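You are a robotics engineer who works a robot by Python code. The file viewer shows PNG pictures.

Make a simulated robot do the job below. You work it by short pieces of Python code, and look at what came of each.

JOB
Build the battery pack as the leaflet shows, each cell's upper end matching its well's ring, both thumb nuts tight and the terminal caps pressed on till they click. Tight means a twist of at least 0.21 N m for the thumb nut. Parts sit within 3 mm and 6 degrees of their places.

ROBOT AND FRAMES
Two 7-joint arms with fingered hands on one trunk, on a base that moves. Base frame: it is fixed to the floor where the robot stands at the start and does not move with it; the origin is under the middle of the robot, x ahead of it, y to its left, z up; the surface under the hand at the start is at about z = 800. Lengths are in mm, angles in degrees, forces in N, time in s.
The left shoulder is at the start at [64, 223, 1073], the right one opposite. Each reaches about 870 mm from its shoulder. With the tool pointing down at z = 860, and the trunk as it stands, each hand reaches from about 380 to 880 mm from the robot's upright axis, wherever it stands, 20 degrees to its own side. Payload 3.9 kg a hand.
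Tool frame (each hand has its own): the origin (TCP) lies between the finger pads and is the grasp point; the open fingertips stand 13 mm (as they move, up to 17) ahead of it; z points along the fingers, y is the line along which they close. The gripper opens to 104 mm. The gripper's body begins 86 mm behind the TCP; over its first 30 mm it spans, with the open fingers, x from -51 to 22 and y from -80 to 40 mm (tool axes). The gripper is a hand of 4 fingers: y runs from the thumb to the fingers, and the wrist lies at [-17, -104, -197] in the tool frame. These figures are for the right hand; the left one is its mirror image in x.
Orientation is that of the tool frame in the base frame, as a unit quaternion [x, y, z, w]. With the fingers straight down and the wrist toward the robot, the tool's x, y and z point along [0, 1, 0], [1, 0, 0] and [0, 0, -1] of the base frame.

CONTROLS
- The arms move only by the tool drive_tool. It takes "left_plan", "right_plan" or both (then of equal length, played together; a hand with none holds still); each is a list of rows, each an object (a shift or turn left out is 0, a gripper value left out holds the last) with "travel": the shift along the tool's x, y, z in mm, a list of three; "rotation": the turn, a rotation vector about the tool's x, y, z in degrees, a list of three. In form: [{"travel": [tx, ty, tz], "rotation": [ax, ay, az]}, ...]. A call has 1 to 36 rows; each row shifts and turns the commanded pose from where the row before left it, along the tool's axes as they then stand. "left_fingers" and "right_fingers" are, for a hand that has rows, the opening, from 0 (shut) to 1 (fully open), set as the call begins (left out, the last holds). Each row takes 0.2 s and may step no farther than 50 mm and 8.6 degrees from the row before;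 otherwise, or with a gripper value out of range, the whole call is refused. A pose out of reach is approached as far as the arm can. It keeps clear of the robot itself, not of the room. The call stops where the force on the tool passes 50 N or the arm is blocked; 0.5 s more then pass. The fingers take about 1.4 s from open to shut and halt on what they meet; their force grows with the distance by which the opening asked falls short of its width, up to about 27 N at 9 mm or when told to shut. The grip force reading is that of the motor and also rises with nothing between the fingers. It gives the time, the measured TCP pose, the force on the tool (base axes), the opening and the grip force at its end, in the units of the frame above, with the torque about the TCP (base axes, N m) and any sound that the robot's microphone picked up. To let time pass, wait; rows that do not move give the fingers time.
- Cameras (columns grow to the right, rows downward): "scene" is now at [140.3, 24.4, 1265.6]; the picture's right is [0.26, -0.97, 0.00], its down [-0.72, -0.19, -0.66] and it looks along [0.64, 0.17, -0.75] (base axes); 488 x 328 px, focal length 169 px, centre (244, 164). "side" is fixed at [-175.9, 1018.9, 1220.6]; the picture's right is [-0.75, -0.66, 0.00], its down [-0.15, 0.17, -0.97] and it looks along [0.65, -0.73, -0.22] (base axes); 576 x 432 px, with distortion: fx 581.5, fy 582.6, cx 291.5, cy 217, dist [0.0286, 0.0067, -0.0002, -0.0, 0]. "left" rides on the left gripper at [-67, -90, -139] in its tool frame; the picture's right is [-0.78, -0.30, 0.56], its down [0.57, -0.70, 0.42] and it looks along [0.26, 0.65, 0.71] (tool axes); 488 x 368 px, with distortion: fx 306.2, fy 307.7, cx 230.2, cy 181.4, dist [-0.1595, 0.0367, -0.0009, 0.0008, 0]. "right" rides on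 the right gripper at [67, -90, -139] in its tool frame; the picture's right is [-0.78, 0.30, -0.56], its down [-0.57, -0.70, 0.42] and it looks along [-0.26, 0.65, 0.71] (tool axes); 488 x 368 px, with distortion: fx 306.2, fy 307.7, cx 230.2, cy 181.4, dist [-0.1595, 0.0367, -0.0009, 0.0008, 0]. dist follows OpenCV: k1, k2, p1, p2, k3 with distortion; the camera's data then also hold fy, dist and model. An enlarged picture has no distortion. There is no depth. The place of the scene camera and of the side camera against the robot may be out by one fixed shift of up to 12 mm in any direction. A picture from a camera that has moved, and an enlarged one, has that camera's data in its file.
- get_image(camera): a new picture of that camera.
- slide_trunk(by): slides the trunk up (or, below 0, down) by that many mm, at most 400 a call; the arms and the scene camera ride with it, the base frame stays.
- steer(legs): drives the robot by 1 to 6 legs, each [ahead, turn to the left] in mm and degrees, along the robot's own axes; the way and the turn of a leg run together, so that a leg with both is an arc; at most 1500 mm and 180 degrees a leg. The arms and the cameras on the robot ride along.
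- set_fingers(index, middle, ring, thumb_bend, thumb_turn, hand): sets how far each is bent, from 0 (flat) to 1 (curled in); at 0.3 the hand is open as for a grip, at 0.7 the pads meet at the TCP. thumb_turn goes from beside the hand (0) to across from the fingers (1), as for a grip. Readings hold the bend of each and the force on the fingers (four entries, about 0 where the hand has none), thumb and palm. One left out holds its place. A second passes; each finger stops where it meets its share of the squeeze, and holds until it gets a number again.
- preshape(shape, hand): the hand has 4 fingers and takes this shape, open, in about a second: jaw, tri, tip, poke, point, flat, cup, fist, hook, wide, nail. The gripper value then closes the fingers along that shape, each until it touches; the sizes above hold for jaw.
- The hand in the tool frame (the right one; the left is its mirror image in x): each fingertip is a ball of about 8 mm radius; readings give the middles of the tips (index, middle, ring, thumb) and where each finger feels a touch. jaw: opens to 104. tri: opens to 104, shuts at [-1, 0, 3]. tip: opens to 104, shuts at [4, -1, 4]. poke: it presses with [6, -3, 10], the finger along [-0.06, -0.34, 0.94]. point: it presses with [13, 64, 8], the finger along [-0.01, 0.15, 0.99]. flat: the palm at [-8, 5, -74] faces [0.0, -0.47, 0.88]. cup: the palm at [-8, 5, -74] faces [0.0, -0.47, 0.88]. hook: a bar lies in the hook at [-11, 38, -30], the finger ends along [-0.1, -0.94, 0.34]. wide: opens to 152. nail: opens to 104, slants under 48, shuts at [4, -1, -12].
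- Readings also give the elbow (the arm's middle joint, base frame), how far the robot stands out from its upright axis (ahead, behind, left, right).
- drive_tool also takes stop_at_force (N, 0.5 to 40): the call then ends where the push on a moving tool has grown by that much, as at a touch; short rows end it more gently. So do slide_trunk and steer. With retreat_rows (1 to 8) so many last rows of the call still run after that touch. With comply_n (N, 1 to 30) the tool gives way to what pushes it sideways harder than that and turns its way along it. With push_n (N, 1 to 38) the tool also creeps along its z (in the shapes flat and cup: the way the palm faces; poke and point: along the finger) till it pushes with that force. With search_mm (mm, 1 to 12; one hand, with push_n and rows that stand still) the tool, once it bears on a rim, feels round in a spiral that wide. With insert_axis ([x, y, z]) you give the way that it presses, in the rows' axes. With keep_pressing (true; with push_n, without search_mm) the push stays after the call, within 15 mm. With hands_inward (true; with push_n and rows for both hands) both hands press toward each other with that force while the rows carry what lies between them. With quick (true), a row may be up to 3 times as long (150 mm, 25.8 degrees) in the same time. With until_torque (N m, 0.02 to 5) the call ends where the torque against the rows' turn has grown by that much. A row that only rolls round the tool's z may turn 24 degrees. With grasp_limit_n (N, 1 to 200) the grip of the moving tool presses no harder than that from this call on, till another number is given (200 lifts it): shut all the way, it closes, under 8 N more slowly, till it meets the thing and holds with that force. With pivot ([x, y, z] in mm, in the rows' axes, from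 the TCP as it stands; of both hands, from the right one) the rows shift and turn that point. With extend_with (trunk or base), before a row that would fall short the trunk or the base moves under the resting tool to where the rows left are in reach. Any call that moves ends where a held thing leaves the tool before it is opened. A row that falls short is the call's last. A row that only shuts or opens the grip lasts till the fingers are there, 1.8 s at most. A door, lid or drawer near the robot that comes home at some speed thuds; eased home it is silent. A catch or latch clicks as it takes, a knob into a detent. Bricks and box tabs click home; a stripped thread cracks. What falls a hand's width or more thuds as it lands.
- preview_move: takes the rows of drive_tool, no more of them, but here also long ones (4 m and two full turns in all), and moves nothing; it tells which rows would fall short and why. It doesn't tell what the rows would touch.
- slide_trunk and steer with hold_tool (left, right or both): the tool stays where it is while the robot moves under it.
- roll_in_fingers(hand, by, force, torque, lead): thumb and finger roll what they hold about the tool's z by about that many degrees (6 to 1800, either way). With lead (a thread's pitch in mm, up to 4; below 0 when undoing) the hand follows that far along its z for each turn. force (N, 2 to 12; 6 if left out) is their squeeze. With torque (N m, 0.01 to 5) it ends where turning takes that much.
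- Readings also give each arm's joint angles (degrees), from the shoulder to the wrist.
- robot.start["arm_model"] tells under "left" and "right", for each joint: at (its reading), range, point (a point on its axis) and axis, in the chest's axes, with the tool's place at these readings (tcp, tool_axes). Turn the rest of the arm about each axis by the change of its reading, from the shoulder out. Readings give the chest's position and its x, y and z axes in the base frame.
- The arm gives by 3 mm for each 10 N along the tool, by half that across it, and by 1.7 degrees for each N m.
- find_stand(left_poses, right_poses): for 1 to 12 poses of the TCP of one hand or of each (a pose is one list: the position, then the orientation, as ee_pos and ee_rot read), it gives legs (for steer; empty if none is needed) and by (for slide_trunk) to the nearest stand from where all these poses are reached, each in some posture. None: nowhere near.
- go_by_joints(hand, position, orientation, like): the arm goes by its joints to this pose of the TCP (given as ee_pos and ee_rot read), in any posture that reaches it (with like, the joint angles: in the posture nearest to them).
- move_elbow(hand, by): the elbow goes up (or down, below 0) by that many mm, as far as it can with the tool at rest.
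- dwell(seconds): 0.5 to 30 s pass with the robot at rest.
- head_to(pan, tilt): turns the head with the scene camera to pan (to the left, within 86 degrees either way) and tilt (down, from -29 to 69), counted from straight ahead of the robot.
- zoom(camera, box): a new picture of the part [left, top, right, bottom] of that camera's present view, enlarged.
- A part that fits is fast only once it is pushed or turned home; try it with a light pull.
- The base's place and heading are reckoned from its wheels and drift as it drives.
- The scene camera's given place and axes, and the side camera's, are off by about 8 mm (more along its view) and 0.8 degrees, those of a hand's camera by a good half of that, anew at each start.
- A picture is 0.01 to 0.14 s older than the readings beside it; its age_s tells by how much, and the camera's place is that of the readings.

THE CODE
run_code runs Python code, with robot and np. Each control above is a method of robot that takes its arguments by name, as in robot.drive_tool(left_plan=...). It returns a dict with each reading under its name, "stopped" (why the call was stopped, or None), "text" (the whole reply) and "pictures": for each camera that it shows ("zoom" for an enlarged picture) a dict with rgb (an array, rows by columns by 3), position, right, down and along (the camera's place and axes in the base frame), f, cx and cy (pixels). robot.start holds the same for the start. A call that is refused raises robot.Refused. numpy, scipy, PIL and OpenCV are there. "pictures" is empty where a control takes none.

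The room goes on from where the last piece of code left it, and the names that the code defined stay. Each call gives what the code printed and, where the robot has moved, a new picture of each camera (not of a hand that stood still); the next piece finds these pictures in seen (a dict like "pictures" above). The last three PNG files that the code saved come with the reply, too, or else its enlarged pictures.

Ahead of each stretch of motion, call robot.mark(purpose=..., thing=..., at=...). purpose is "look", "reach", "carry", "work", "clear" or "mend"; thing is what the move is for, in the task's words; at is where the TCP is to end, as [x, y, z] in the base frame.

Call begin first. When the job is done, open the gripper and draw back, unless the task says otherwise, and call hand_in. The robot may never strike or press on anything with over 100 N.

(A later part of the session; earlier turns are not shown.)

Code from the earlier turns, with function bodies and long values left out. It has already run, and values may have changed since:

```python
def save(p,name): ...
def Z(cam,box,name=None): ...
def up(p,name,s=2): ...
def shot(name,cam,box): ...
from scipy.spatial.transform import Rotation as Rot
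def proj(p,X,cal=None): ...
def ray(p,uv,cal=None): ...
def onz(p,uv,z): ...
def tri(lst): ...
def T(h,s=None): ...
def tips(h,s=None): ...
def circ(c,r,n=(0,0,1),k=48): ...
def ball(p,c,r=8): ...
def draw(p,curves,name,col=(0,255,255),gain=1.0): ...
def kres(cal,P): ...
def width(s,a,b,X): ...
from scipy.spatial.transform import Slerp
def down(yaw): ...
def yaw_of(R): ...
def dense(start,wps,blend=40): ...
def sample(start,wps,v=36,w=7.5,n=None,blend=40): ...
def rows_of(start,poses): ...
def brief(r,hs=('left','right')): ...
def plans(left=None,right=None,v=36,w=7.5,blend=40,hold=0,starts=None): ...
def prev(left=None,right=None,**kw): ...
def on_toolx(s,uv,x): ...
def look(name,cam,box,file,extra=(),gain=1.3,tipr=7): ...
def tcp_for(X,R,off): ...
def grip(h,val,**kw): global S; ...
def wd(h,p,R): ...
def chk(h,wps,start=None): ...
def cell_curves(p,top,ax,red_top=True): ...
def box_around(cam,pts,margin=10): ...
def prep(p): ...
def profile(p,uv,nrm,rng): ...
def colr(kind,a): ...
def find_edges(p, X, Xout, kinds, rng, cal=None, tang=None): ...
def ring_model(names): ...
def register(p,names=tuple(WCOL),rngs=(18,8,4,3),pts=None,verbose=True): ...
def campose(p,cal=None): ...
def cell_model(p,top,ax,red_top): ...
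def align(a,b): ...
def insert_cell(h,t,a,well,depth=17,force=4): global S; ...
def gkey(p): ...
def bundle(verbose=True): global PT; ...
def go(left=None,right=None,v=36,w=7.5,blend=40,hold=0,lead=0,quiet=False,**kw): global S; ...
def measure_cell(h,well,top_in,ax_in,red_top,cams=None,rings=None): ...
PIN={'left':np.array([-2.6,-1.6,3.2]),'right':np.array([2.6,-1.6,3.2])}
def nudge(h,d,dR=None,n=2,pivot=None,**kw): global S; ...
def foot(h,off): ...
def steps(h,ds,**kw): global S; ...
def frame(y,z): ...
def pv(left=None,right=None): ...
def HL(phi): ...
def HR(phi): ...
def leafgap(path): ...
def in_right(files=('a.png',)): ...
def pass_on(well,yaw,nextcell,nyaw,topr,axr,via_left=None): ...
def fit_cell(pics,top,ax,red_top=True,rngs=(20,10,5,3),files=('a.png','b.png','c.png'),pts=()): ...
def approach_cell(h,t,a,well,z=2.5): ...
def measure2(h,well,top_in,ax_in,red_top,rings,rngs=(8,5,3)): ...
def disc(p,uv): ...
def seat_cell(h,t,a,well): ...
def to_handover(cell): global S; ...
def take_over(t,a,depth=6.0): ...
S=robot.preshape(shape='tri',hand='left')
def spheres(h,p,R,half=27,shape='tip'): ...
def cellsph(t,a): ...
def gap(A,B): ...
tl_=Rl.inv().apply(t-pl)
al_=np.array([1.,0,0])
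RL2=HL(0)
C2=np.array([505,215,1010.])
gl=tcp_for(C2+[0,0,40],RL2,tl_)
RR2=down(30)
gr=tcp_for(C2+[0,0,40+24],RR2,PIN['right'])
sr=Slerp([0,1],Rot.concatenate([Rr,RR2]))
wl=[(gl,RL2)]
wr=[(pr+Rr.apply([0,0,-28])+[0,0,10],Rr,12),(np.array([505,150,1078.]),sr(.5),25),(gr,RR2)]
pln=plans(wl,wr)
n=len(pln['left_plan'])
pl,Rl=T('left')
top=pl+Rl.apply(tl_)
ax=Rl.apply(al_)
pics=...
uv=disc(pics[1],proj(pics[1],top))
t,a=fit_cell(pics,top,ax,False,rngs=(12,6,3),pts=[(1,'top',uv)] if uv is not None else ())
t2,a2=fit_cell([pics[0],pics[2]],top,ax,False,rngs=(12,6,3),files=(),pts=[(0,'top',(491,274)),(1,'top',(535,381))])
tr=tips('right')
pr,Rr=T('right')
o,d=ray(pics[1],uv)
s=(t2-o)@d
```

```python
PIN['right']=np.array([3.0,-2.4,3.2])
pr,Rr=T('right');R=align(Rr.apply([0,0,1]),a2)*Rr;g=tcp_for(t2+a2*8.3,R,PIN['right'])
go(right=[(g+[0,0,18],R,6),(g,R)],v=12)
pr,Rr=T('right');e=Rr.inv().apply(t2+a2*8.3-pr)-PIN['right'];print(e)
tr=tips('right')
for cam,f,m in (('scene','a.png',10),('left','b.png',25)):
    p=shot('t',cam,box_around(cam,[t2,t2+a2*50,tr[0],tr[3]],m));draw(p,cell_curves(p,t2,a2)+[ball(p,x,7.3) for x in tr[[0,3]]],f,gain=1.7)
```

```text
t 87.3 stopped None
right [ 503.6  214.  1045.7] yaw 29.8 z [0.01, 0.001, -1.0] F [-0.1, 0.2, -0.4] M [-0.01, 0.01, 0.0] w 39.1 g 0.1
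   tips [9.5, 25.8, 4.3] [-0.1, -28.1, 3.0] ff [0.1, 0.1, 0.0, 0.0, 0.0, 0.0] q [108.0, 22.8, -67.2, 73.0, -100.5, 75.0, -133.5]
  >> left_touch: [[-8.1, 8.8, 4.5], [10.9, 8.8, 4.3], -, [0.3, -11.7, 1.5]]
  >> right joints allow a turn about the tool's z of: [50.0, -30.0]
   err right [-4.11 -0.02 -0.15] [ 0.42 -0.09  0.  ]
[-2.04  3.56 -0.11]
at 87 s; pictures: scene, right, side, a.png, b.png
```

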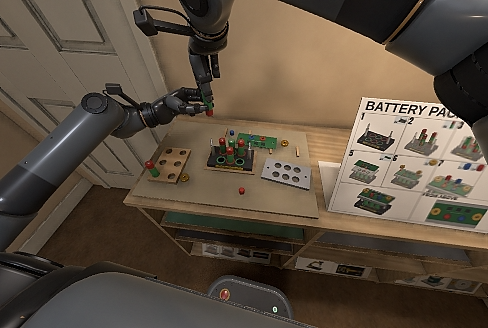

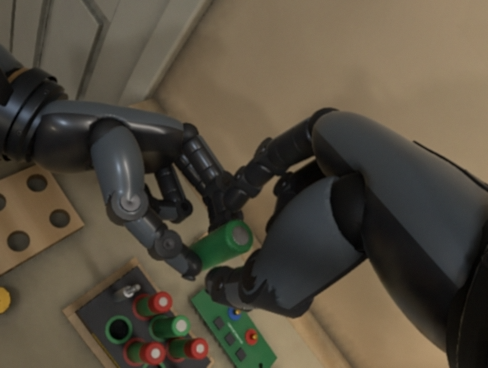

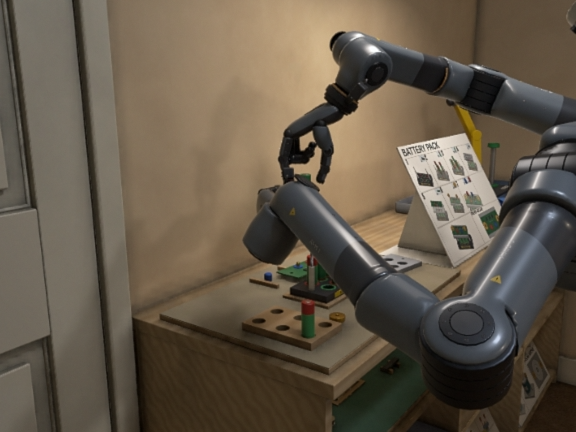

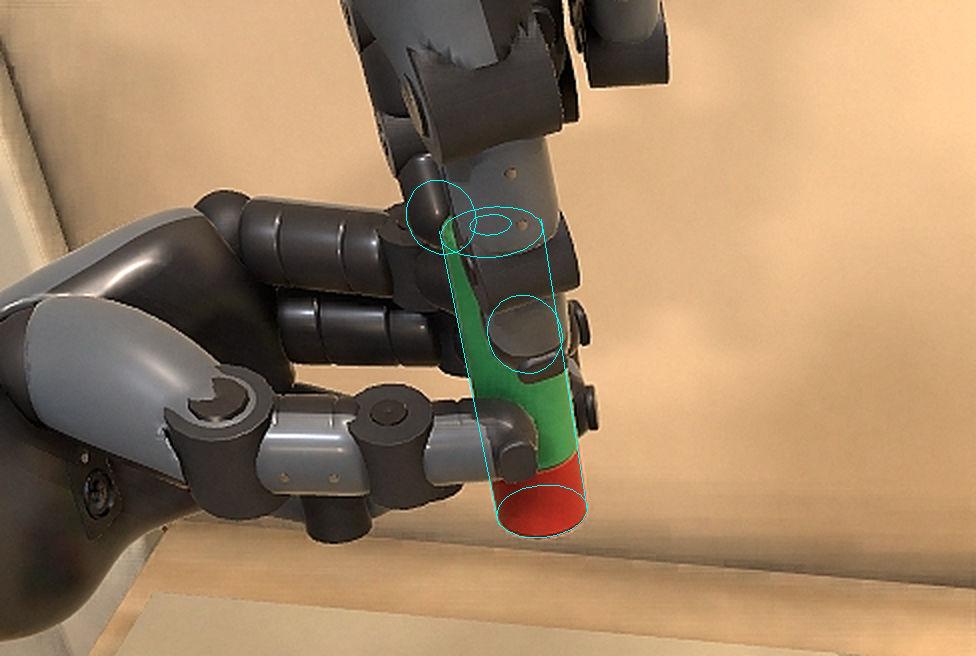

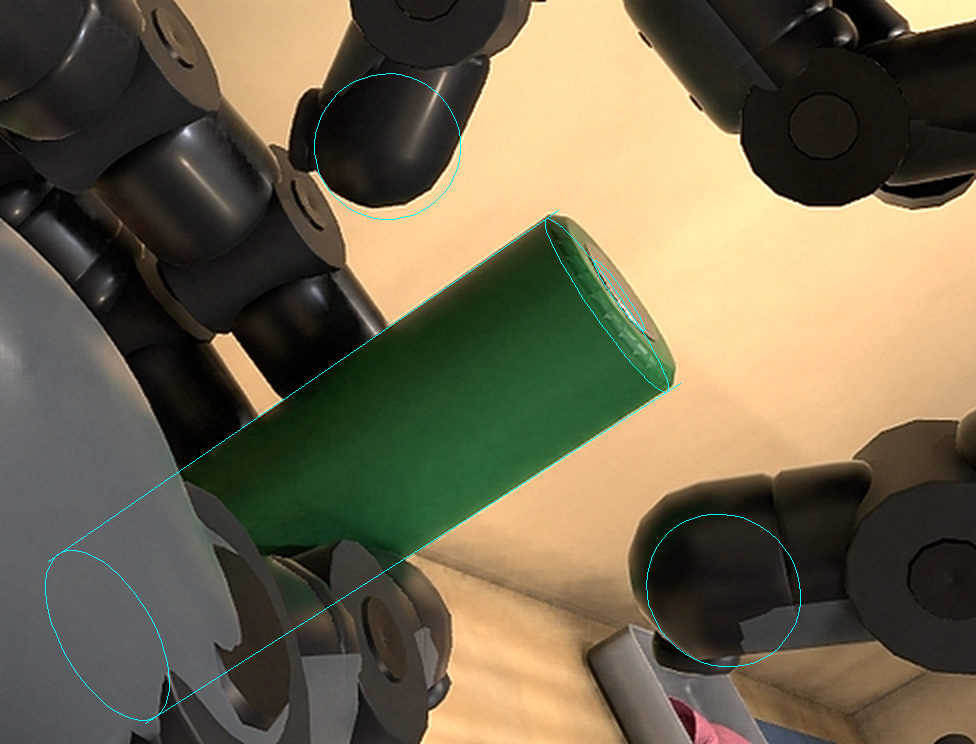

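```python
nudge('right',[2.8,-0.7,0]);brief(S,['right'])
pr,Rr=T('right');print(Rr.inv().apply(t2+a2*8.3-pr)-PIN['right'])
tr=tips('right')
for cam,f,m in (('scene','a.png',10),('left','b.png',25)):
    p=shot('t'+cam,cam,box_around(cam,[t2,t2+a2*50,tr[0],tr[3]],m));draw(p,cell_curves(p,t2,a2)+[ball(p,x,7.3) for x in tr[[0,3]]],f,gain=1.7);print(proj(p,tr[[0,3]]))
```

```text
t 88.2 stopped None
right [ 508.1  213.5 1046.5] yaw 29.8 z [0.007, 0.0, -1.0] F [-0.5, -0.5, -0.1] M [0.02, 0.0, 0.03] w 39.1 g 0.1
   tips [9.5, 25.8, 4.3] [-0.1, -28.1, 3.0] ff [0.0, 0.0, 0.0, 0.1, 0.0, 0.0] q [107.9, 22.8, -67.2, 72.5, -100.4, 74.9, -134.1]
  >> left_touch: [[-7.9, 8.6, 3.6], [11.3, 7.7, 3.1], -, [-0.7, -12.6, 2.2]]
  >> right joints allow a turn about the tool's z of: [50.0, -30.0]
[ 0.63 -0.09  0.66]
[[446.2  212.7 ]
 [528.74 325.54]]
[[385.31 144.63]
 [719.64 583.79]]
at 88 s; pictures: scene, side, a.png, b.png
```

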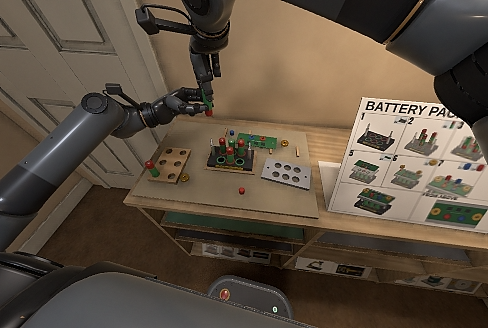

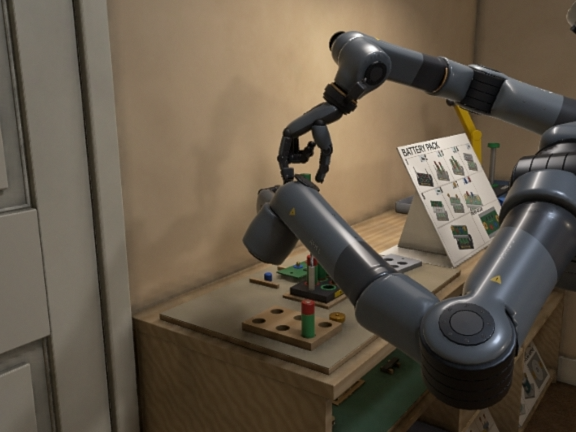

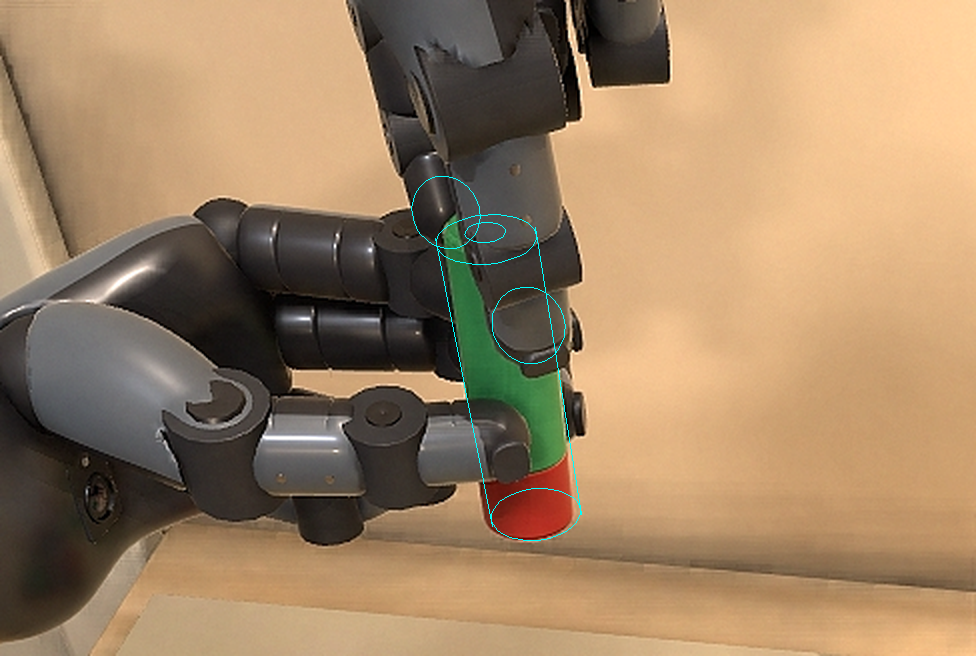

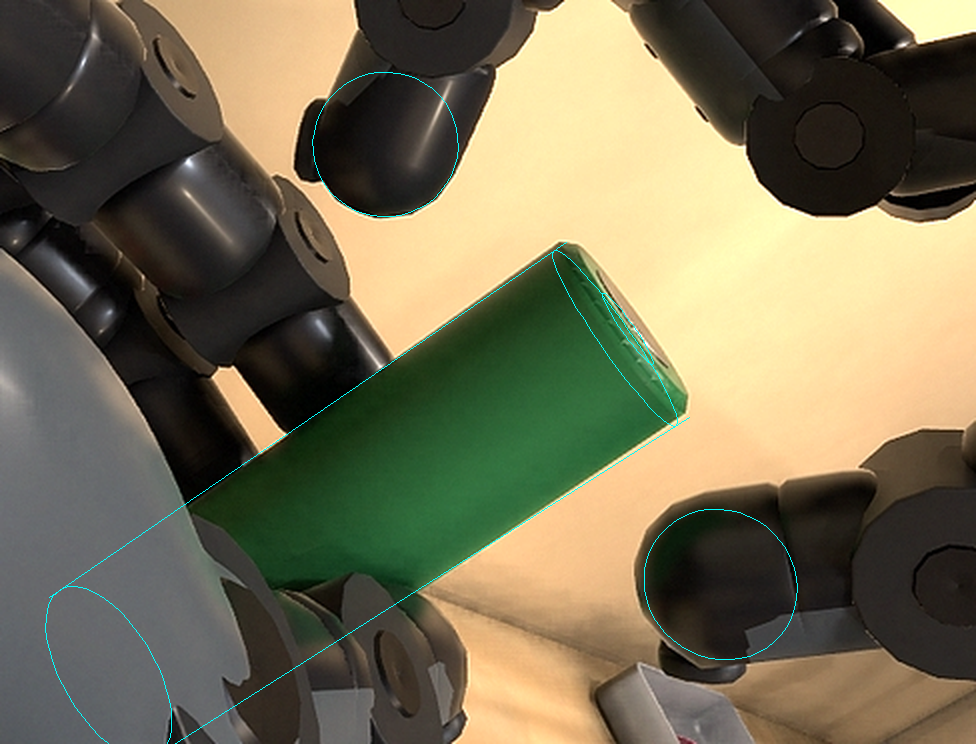

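```python
grip('right',0.0,grasp_limit_n=12);brief(S,['left'])
if S['right_gripper_width']>14 and S['right_gripper_force']>9:
    grip('left',0.36);brief(S,['right'])
topr,axr=in_right(('a.png','b.png','c.png'))
```

```text
t 89.9 stopped None
right [ 508.3  213.9 1045.8] yaw 29.7 z [0.007, 0.0, -1.0] F [-0.5, -0.2, -0.5] M [-0.01, -0.01, 0.0] w 17.5 g 11.8
   tips [7.9, 11.5, 3.9] [-1.7, -19.3, 2.5] ff [8.8, 0.0, 0.1, 0.0, 9.0, 0.1] q [107.9, 22.8, -67.2, 72.5, -100.4, 74.9, -134.0]
  >> left_touch: [[-7.3, 8.7, 4.3], [11.3, 7.8, 3.4], -, [-0.7, -12.2, 2.1]]
  >> right_touch: [[6.6, 7.0, 4.2], -, -, [-0.9, -12.9, 2.8]]
  >> right joints allow a turn about the tool's z of: [50.0, -30.0]
t 89.9 stopped None
left [ 506.5  217.8 1011.2] yaw 0.0 z [0.0, -1.0, 0.0] F [0.3, 0.0, -0.6] M [0.05, 0.04, 0.06] w 16.0 g 13.8
   tips [-7.8, 14.0, 4.1] [-0.7, -18.0, 3.0] ff [6.9, 6.2, 0.1, 0.0, 12.8, 0.0] q [-9.7, 62.2, 16.5, 123.6, 132.0, -36.8, 33.0]
  >> left_touch: [[-7.3, 8.7, 4.3], [11.3, 7.8, 3.4], -, [-0.7, -12.2, 2.1]]
  >> right_touch: [[6.6, 7.0, 4.2], -, -, [-0.9, -12.9, 2.8]]
  >> right joints allow a turn about the tool's z of: [50.0, -30.0]
t 91.3 stopped None
left [ 506.4  218.  1011.2] yaw 0.0 z [0.0, -1.0, 0.0] F [0.2, 0.7, -0.6] M [0.0, -0.03, -0.01] w 37.5 g 0.1
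   tips [-9.0, 26.8, 4.3] [-0.3, -27.7, 2.9] ff [0.0, 0.0, 0.0, 0.0, 0.0, 0.0] q [-9.7, 62.1, 16.5, 123.5, 132.0, -36.9, 33.0]
  >> right_touch: [[6.4, 6.2, 3.7], -, -, [-1.1, -11.5, 3.0]]
  >> left joints allow a turn about the tool's z of: [140.0, -160.0]
t 91.3 stopped None
right [ 508.4  213.7 1046. ] yaw 29.8 z [0.007, 0.0, -1.0] F [-0.3, 0.1, -0.5] M [-0.01, -0.03, 0.01] w 16.1 g 11.8
   tips [7.9, 11.5, 3.9] [-1.5, -18.9, 2.0] ff [10.0, 0.1, 0.0, 0.1, 9.7, 0.1] q [107.9, 22.8, -67.2, 72.5, -100.4, 74.9, -134.0]
  >> right_touch: [[6.4, 6.2, 3.7], -, -, [-1.1, -11.5, 3.0]]
  >> left joints allow a turn about the tool's z of: [140.0, -160.0]
 cell scene n 42 inl 41 med 0.3
 cell side n 4 inl 0 med 5.7
 cell right n 9 inl 1 med 5.79
 top [ 506.56  213.15 1052.03] bottom [502.88 214.75 982.14] tilt 3.28
in right tool [ 0.42 -1.83 -6.04] [ 0.05 -0.04  1.  ]
at 91 s; pictures: scene, right, left, side, a.png, b.png, c.png
```

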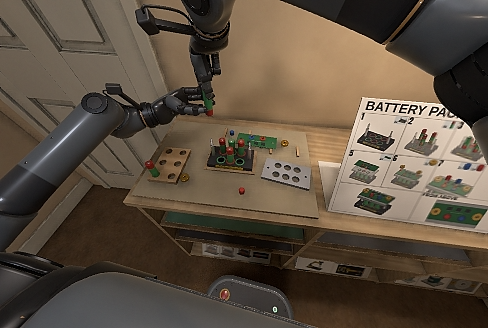

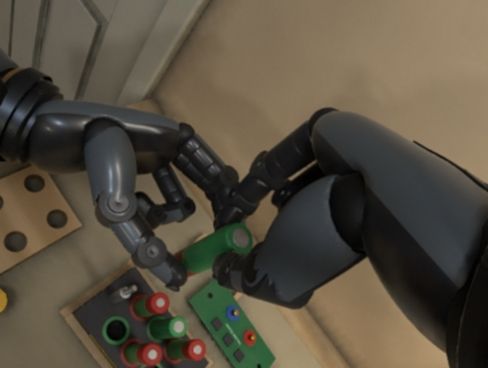

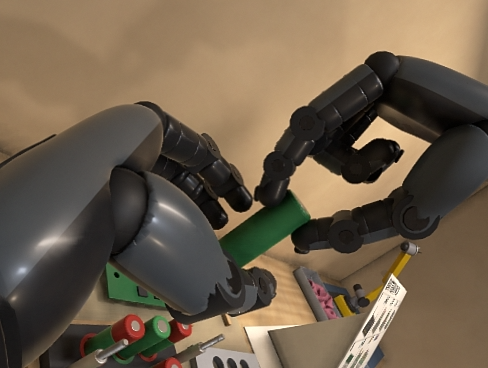

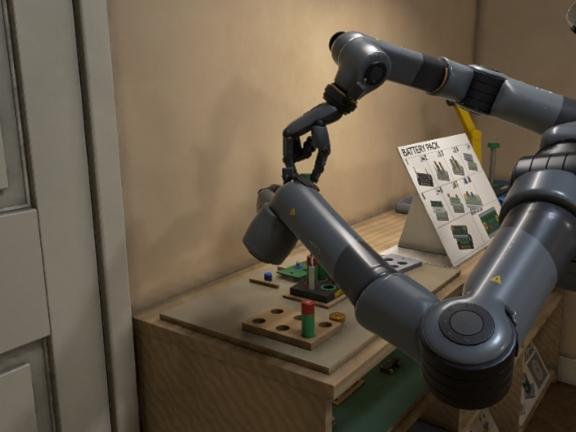

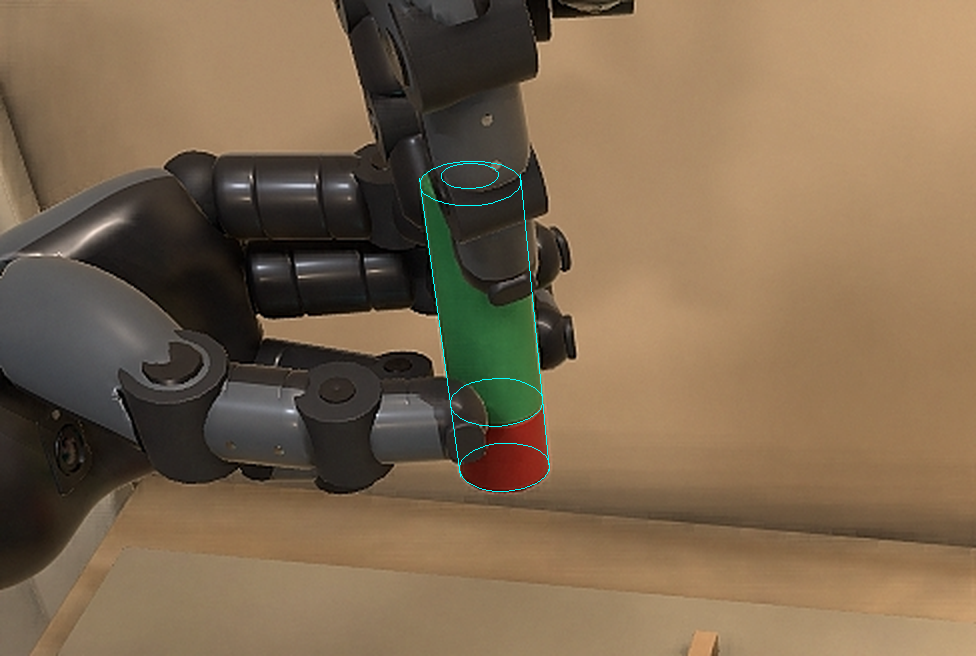

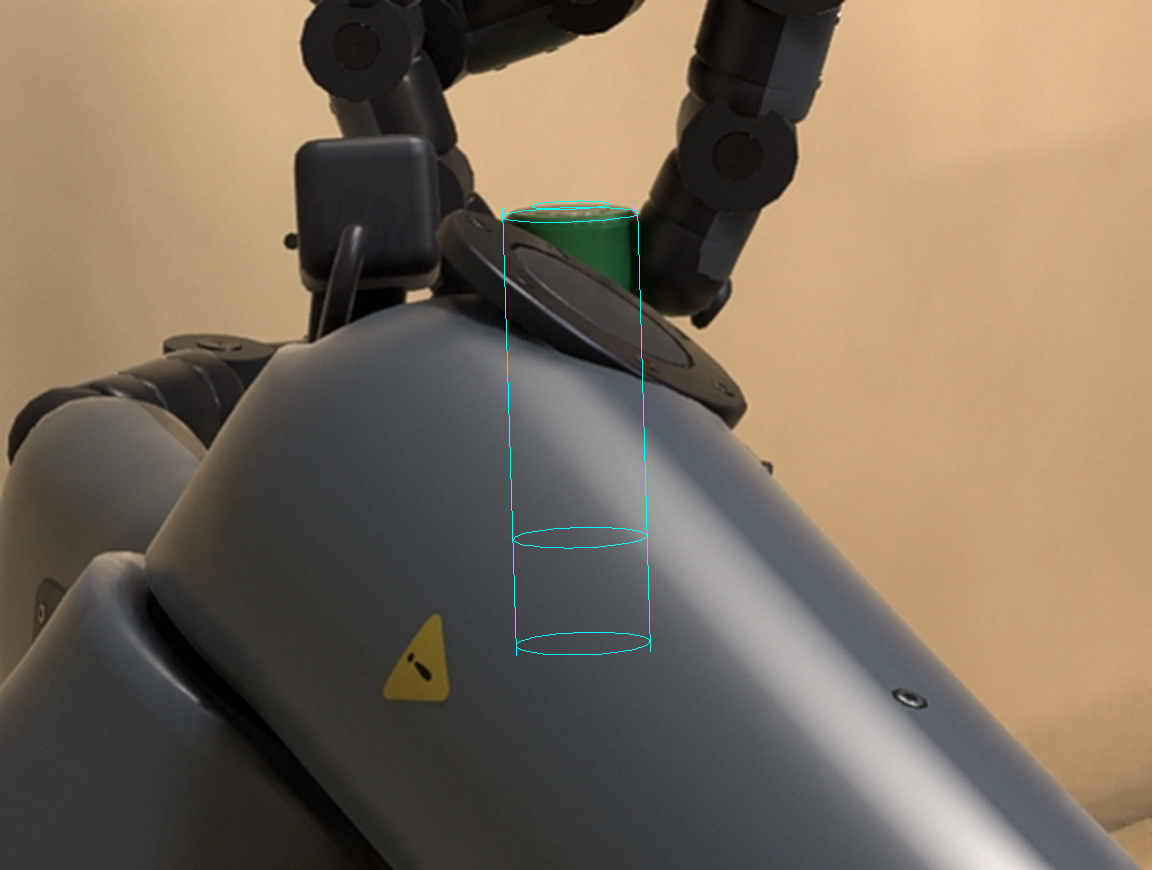

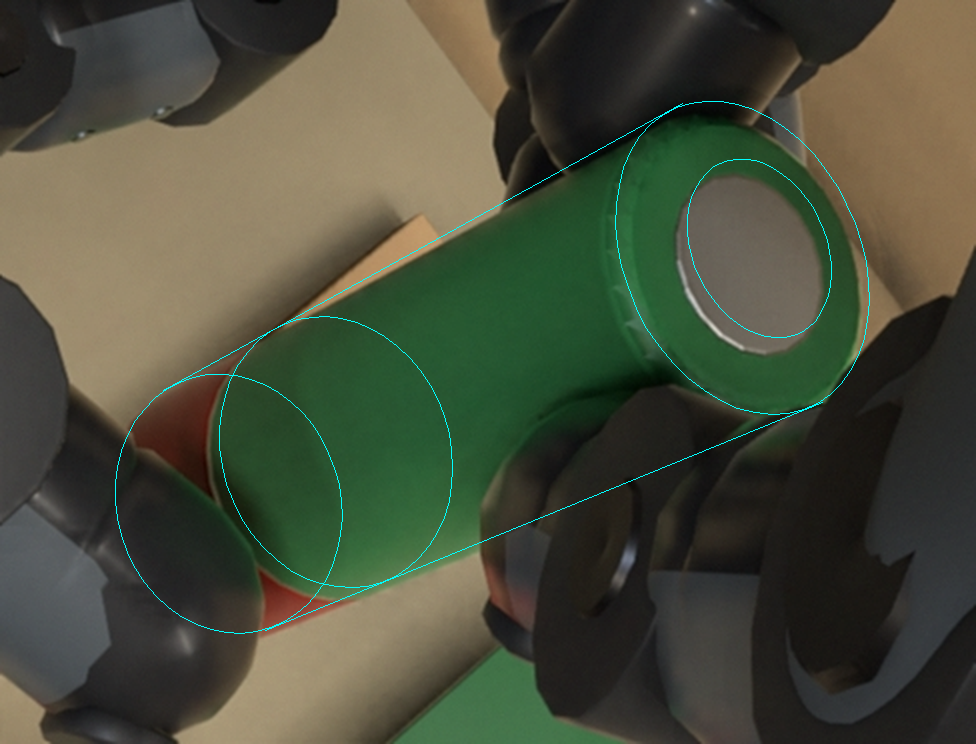

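```python
topr=np.array([1.5,-2.5,-5.5]);axr=np.array([0.02,-0.02,1.])
PINT=np.array([1.2,-2.0,3.2])
pl,Rl=T('left');pr,Rr=T('right');R=down(30);R=align(R.apply(axr),[0,0,-1])*R;hov=tcp_for(PT['Wnr']+[0,0,80],R,topr)
wr=[(pr+[0,-30,0],Rr,15),(hov+[0,0,95],R,35),(hov,R)]
Rn=down(-58);g=tcp_for(PT['Cnl']-[0,0,12],Rn,PINT);sl=Slerp([0,1],Rot.concatenate([Rl,Rn]))
wl=[(pl+[0,45,0],Rl,20),(np.array([(pl[0]+g[0])/2,g[1]-20,1000]),sl(.55),40),(g+[0,0,66],Rn,22),(g,Rn)]
pln=plans(wl,wr,v=32);txt=robot.preview_move(**pln)['text'];print(len(pln['left_plan']),txt);chk('left',wl)
assert 'every row' in txt
robot.mark(purpose="carry",thing="fifth cell, green end up",at=[float(x) for x in hov-[0,0,24]])
go(left=wl,right=wr,v=32)
t,a,pics=measure2('right','Wnr',topr,axr,False,('Wnl','Wnr','Wnm'),rngs=(16,8,4,3))
```

```text
20 every row is in reach
left fingertips at the last pose, as now bent (base frame): [[378.0, 335.0, 869.0], [395.0, 346.0, 870.0], [393.0, 384.0, 928.0], [357.0, 386.0, 870.0]]
right fingertips at the last pose, as now bent (base frame): [[490.0, 137.0, 903.0], [484.0, 113.0, 964.0], [492.0, 96.0, 971.0], [468.0, 114.0, 904.0]]
left wrist dist [400, 413, 426, 436, 444, 450, 455, 458, 458, 455, 448, 437, 423, 406, 387, 368, 358, 357, 357]
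t 95.6 stopped None
left [374.  362.9 871.3] yaw -57.7 z [-0.003, -0.005, -1.0] F [0.5, 0.7, -0.7] M [-0.02, -0.02, -0.03] w 37.8 g 0.2
   tips [-9.0, 26.8, 4.3] [-1.4, -27.3, 3.0] ff [0.1, 0.1, 0.0, 0.0, 0.0, 0.0] q [-24.9, 60.5, 37.2, 133.4, 100.4, -84.9, -35.3]
right [483.  123.7 907.4] yaw 30.0 z [0.026, -0.011, -1.0] F [-0.7, 0.2, 0.3] M [0.01, 0.02, 0.01] w 16.0 g 11.7
   tips [7.9, 11.5, 3.9] [-0.2, -18.2, 2.4] ff [10.5, 0.0, 0.0, 0.1, 9.9, 0.1] q [94.2, 38.0, -75.1, 101.0, -113.0, 67.1, -121.1]
  >> right_touch: [[6.5, 6.8, 4.2], -, -, [0.7, -12.3, 1.6]]
  >> left joints allow a turn about the tool's z of: [170.0, -30.0]
  >> right joints allow a turn about the tool's z of: [130.0, -30.0]
   err left [ 1.56 -0.41 -2.4 ] [-0.28  0.16  0.27]
   err right [ 1.29 -0.04  0.57] [-0.18  0.06 -0.  ]
 reg right [-0.54 -0.89  0.39 -0.15 -0.08 -0.14] n 128 inl 115 med 0.57 bias out/in -0.52 -0.05
 disc [655.8  283.74] predicted [658.48 281.41]
 cell right n 26 inl 25 med 0.91
 cell scene n 38 inl 36 med 0.21
 cell side n 37 inl 30 med 0.45
 manual [ 0.   -0.09 -0.04]
 top [480.56 123.61 911.48] bottom [477.58 124.99 841.56] tilt 2.69
 foot-well [-1.06  1.16  9.31] in tool [ 1.05 -2.08 -4.14] [ 0.06 -0.04  1.  ]
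at 96 s; pictures: scene, right, left, side, a.png, b.png, c.png
```

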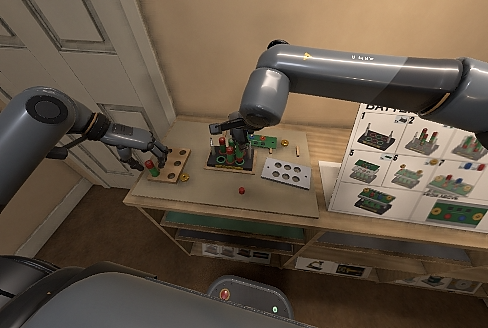

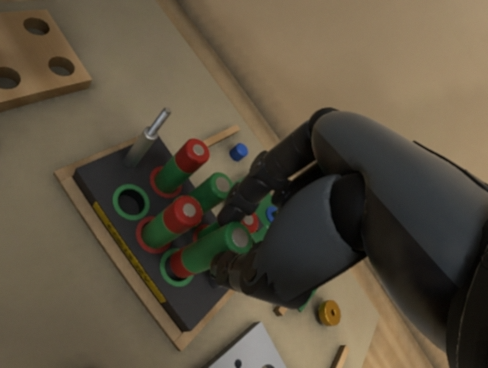

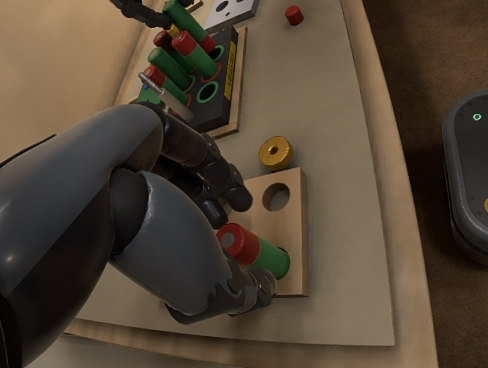

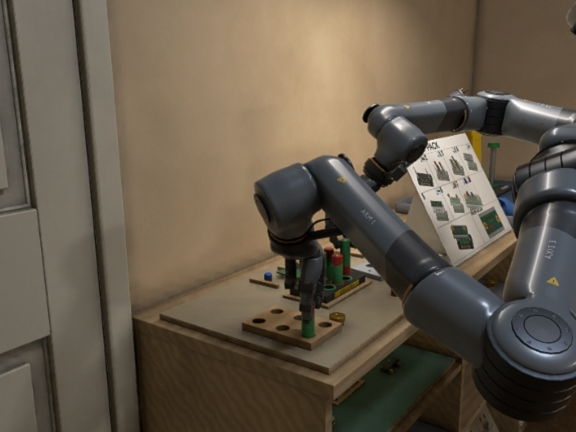

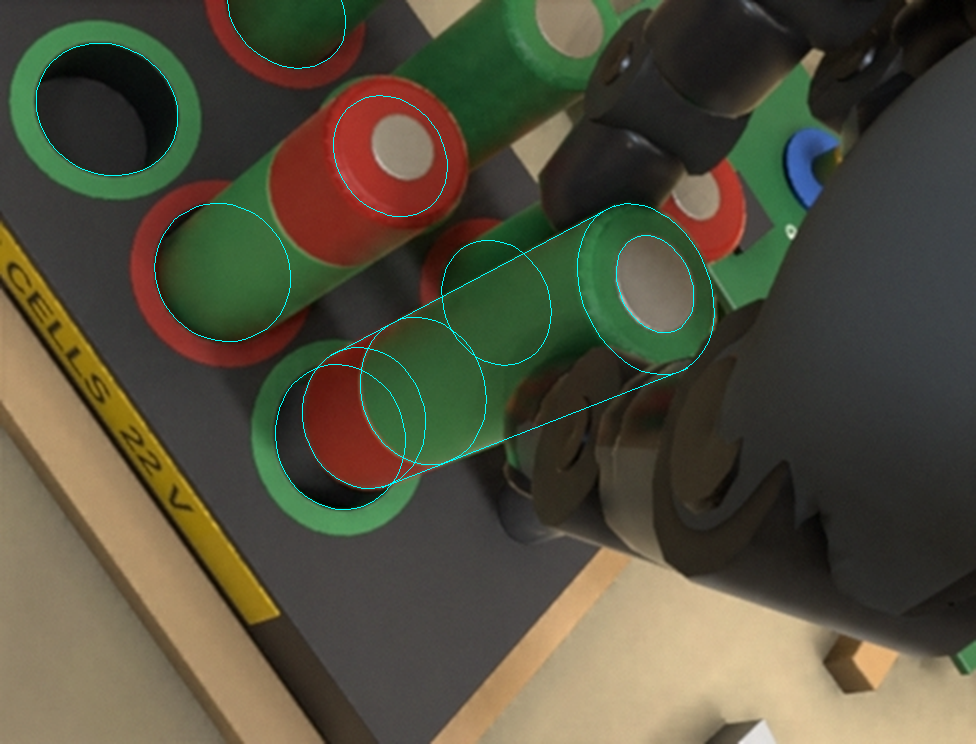

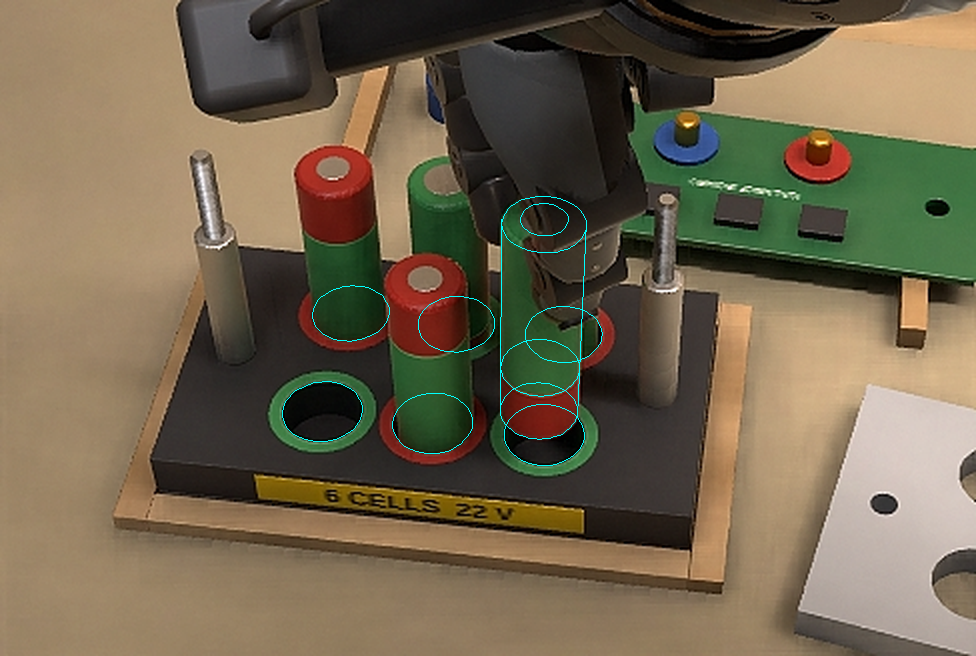

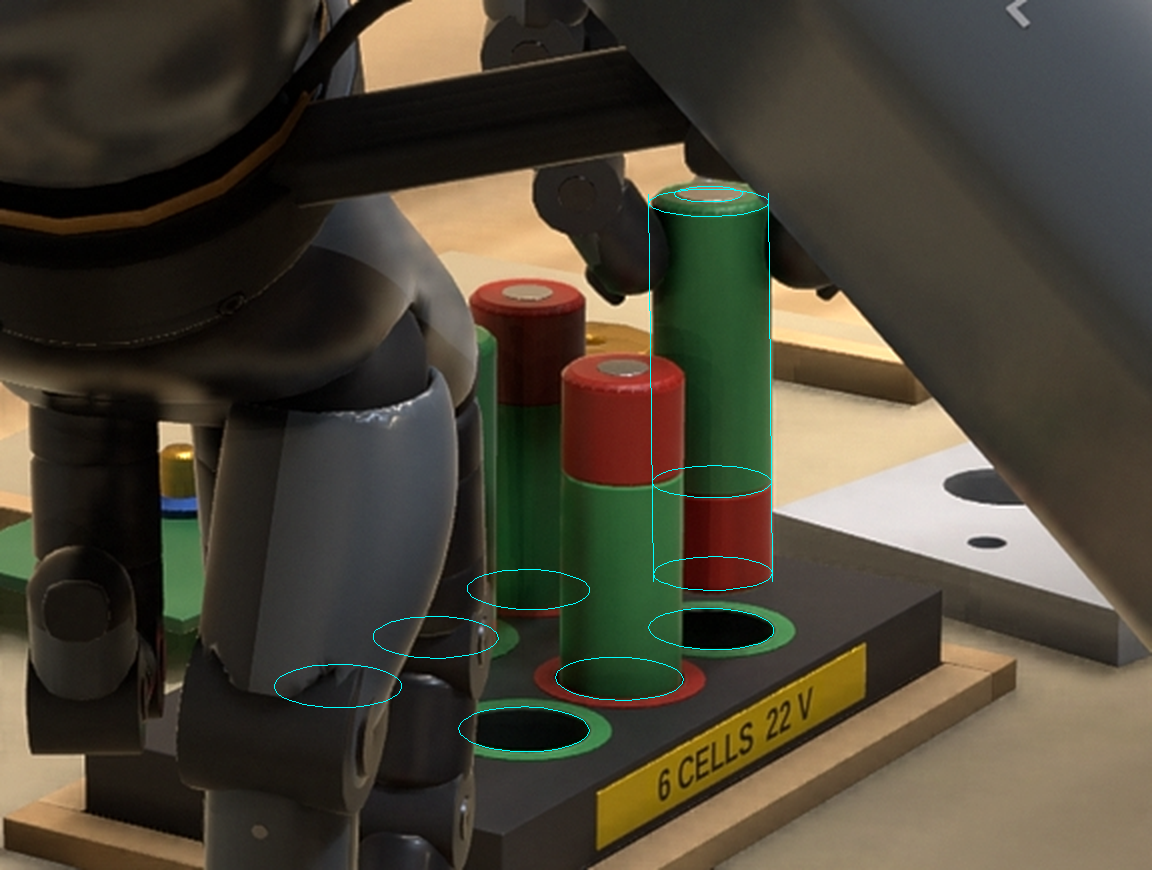

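```python
ti,ai=approach_cell('right',t,a,'Wnr')
t,a,pics=measure2('right','Wnr',ti,ai,False,('Wnl','Wnr','Wnm'))
e=t+70*a-PT['Wnr']
if np.linalg.norm(e[:2])<2.2 and abs(a[2])>0.9995:
    seat_cell('right',t,a,'Wnr')
    look('m2','side',[295,225,391,305],'c.png',gain=1.5);
```

```text
foot by readings [-1.01 -1.87  0.82]
 reg right [-1.53 -1.1   0.79 -0.07 -0.1   0.02] n 114 inl 106 med 0.48 bias out/in -0.32 -0.21
 disc [668.77 282.14] predicted [663.19 294.33]
 cell right n 26 inl 24 med 1.15
 cell scene n 44 inl 44 med 0.39
 cell side n 36 inl 29 med 0.85
 manual [ 0.   -0.12 -0.43]
 top [478.77 122.71 903.55] bottom [478.77 123.04 833.55] tilt 0.28
 foot-well [ 0.13 -0.79  1.3 ] in tool [ 1.09 -0.54 -4.55] [ 0.06 -0.04  1.  ]
t 98.3 stopped None
right [481.5 125.  883.3] yaw 30.2 z [0.072, -0.032, -0.997] F [0.7, -0.5, 0.3] M [0.01, -0.01, -0.02] w 16.0 g 11.8
   tips [7.9, 11.5, 3.9] [-0.2, -18.2, 2.4] ff [10.4, 0.1, 0.0, 0.0, 10.0, 0.0] q [93.9, 36.4, -77.6, 102.5, -118.3, 66.9, -117.5]
  >> right_touch: [[5.6, 6.9, 4.3], -, -, [-0.6, -12.5, 2.4]]
  >> right joints allow a turn about the tool's z of: [350.0, -30.0]
foot [  1.57   2.13 -14.5 ]
m2 {'Bfr': (306, 332), 'BhL': (11, 519), 'BhR': (380, 372), 'Bnl': (88, 571), 'Bnr': (534, 384), 'Cmr': (107, 666), 'Cnl': (194, 833), 'Cnr': (382, 731), 'Hfr': (439, 461), 'Hnl': (396, 777), 'Hnr': (819, 540), 'N2': (479, 299), 'P1': (880, 441), 'P2': (976, 407), 'P3': (1068, 374), 'P4': (1033, 483), 'P5': (1128, 448), 'Pfl': (654, 465), 'Pfr': (1104, 310), 'PhL': (863, 495), 'Pnl': (992, 562), 'SLs': (234, 453), 'SLt': (234, 296), 'SRs': (591, 287), 'SRt': (592, 142), 'Tb': (85, 406), 'Tr': (214, 357), 'Wfl': (238, 634), 'Wfm': (332, 587), 'Wfr': (422, 541), 'Wnl': (417, 676), 'Wnm': (509, 627), 'Wnr': (598, 579), 'capR':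 (1146, 677), 'G1': (329, 168), 'Tfl': (237, 336), 'Tnm': (512, 327)}
at 98 s; pictures: scene, right, side, a.png, b.png, c.png
```

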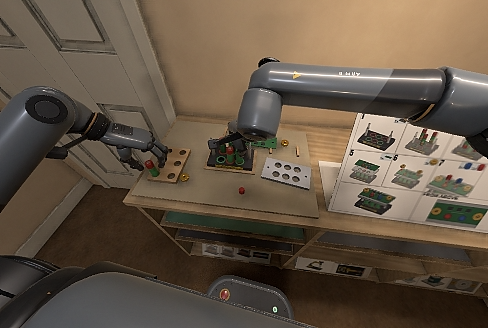

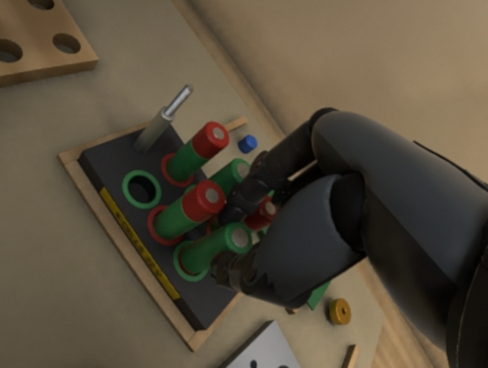

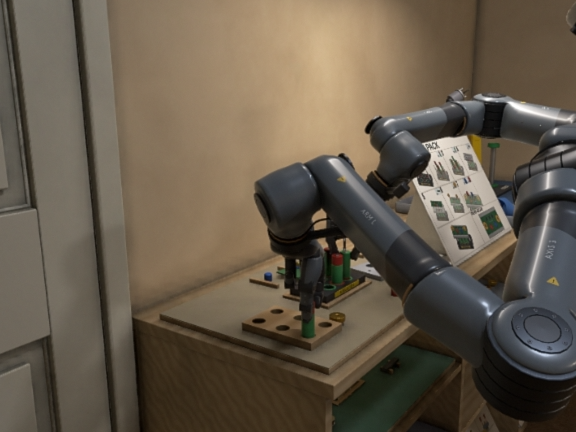

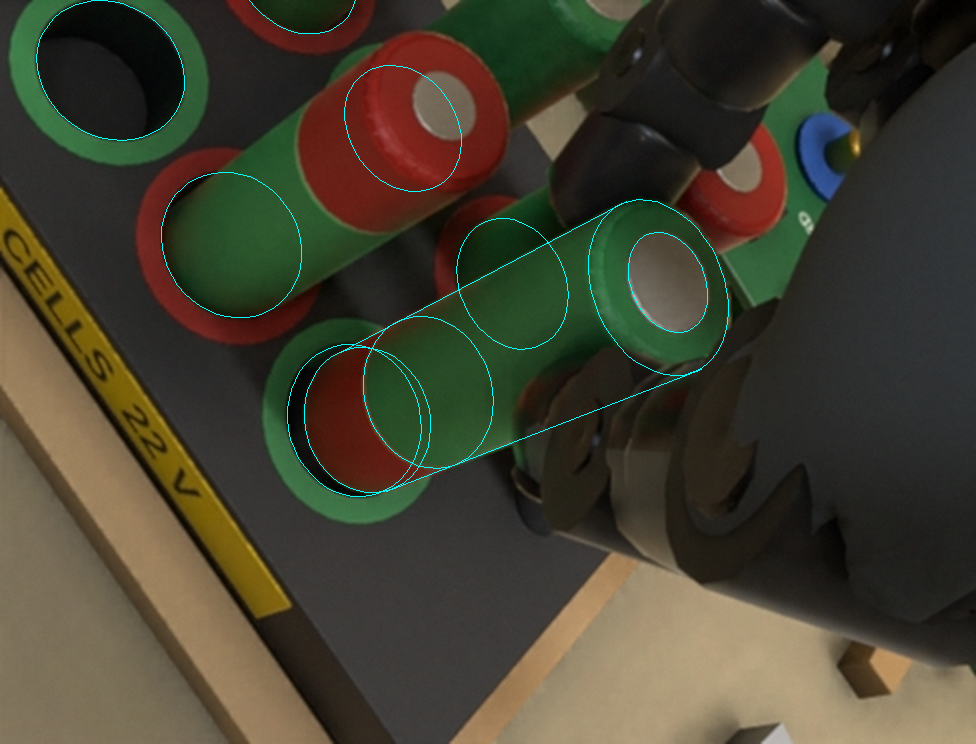

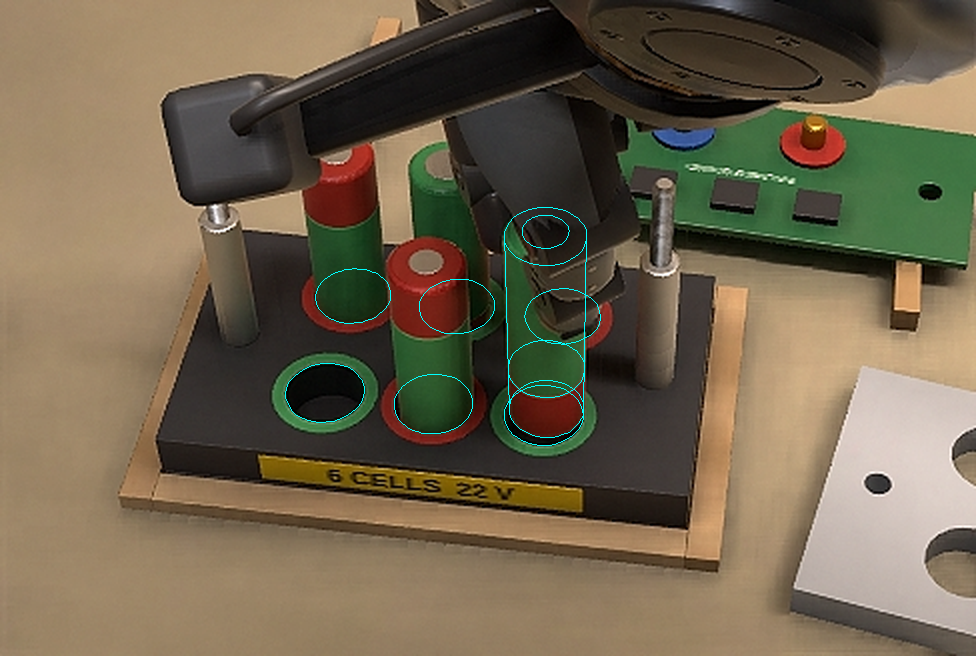

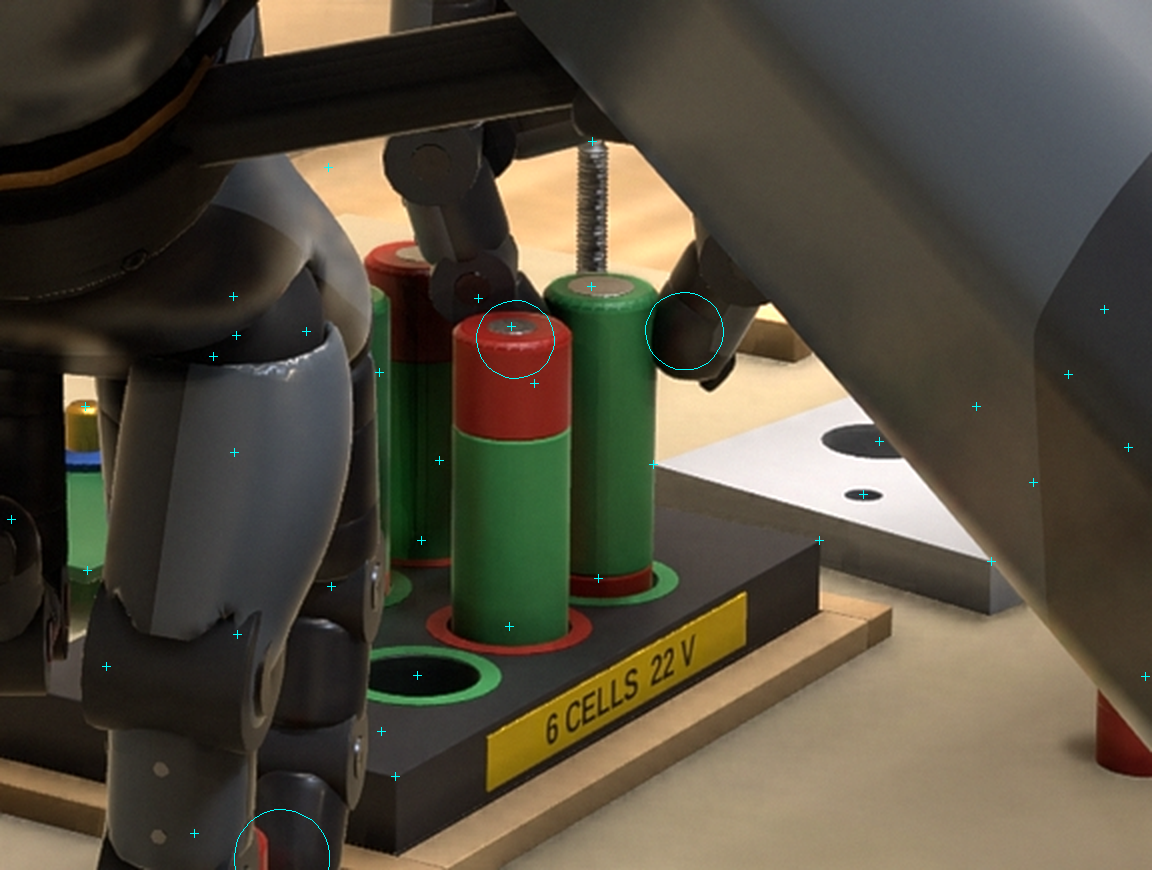

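```python
EST={}
_T=T
def T(h,s=None):
    if s is None and h in EST: return EST[h]
    return _T(h,s)
_drive=robot.drive_tool
def drive(**kw):
    global S
    pred={}
    for h in ('left','right'):
        p,R=T(h)
        for r in kw.get(h+'_plan',[]):
            p=p+R.apply(r.get('travel',[0,0,0]));R=R*Rot.from_rotvec(np.radians(r.get('rotation',[0,0,0])))
        pred[h]=(p,R)
    S=_drive(**kw)
    for h in ('left','right'):
        pm,Rm=_T(h,S);p,R=pred[h];moved=any(np.any(r.get('travel',0)) or np.any(r.get('rotation',0)) for r in kw.get(h+'_plan',[]))
        odd=h+'_plan' in kw and (S['stopped'] or any(k in kw for k in ('push_n','comply_n','pivot'))) or np.linalg.norm(pm-p)>5
        k=1 if odd else (0.35 if moved else 0)
        EST[h]=(p+k*(pm-p),Rot.from_rotvec(k*(Rm*R.inv()).as_rotvec())*R)
    return S
class _R:
    def __getattr__(s,n): return drive if n=='drive_tool' else getattr(_robot,n)
_robot=robot;robot=_R()
p=look('l8','left',[150,150,390,330],'a.png',extra=[circ(PT['Cnl'],10.4)])
p0,R0=T('left');print(R0.inv().apply(PT['Cnl']-p0),S['left_fingertips'])
B=np.radians(45);axH=np.array([0,-np.cos(B),np.sin(B)])   # from the red end to the green end
HC=np.array([500,235,1075.])
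RL_=frame([1,0,0.25],axH);RR_=frame([1,0.25,0],-axH)
top_in=np.array([1.2,-2,-10.]);hl=tcp_for(HC-axH*35,RL_,top_in);hr=tcp_for(HC+axH*63,RR_,PIN['right'])
pr,Rr=T('right');sl=Slerp([0,1],Rot.concatenate([R0,RL_]));sr=Slerp([0,1],Rot.concatenate([Rr,RR_]))
wl=[(p0+[0,0,45],R0,20),(p0+[55,-25,140],sl(.4),50),(hl,RL_)]
wr=[(pr+[0,0,60],Rr,25),(hr+[0,-15,-25],sr(.8),30),(hr,RR_)]
pln=plans(wl,wr);n=len(pln['left_plan']);print(n,robot.preview_move(**pln)['text']);chk('left',wl);chk('right',wr);print(leafgap(sample(T('right'),wr)))
for (a_,Ra),(b_,Rb) in zip(sample(T('left'),wl,n=n),sample(T('right'),wr,n=n)):
    sR=spheres('right',b_,Rb);sL=spheres('left',a_,Ra,15,'tri');print(round(gap(sR,sL)),round(gap(sR,cellsph(a_+Ra.apply(top_in),Ra.apply([0,0,1])))),round((sL[:,2]-sL[:,3]).min()),end=' | ')
```

```text
l8 {'Cml': (65, 382), 'Cmr': (115, 117), 'Cnl': (314, 351), 'Cnr': (340, 53), 'N1': (485, 11), 'Rfl': (9, 568), 'Rfr': (81, 194), 'Rnl': (603, 565), 'Rnr': (588, 75)}
[ -0.07  -3.16 -10.7 ] [[-9.0, 26.8, 4.3], [10.7, 25.6, 2.9], [30.2, -7.4, -53.5], [-1.4, -27.3, 3.0]]
22 every row is in reach
left fingertips at the last pose, as now bent (base frame): [[522.0, 259.0, 1073.0], [526.0, 246.0, 1058.0], [497.0, 269.0, 1000.0], [470.0, 248.0, 1060.0]]
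right fingertips at the last pose, as now bent (base frame): [[512.0, 195.0, 1123.0], [501.0, 137.0, 1151.0], [503.0, 119.0, 1143.0], [484.0, 185.0, 1115.0]]
left wrist dist [358, 360, 377, 398, 418, 436, 451, 463, 472, 478, 481, 481, 479, 475, 469, 461, 452, 442, 431, 419, 410, 407]
right wrist dist [430, 432, 438, 438, 440, 443, 446, 447, 449, 449, 449]
[240, 244, 250, 244, 243, 244, 246, 249, 256, 261, 262]
157 214 869 | 154 207 895 | 160 204 914 | 165 204 925 | 168 202 937 | 173 196 949 | 178 184 961 | 175 170 972 | 166 156 983 | 156 141 992 | 147 130 990 | 137 118 970 | 128 105 950 | 118 91 931 | 109 78 912 | 101 65 894 | 93 54 879 | 86 43 865 | 80 34 854 | 73 27 845 | 69 24 841 | 68 24 839 |
at 98 s; pictures: scene, side, a.png
```

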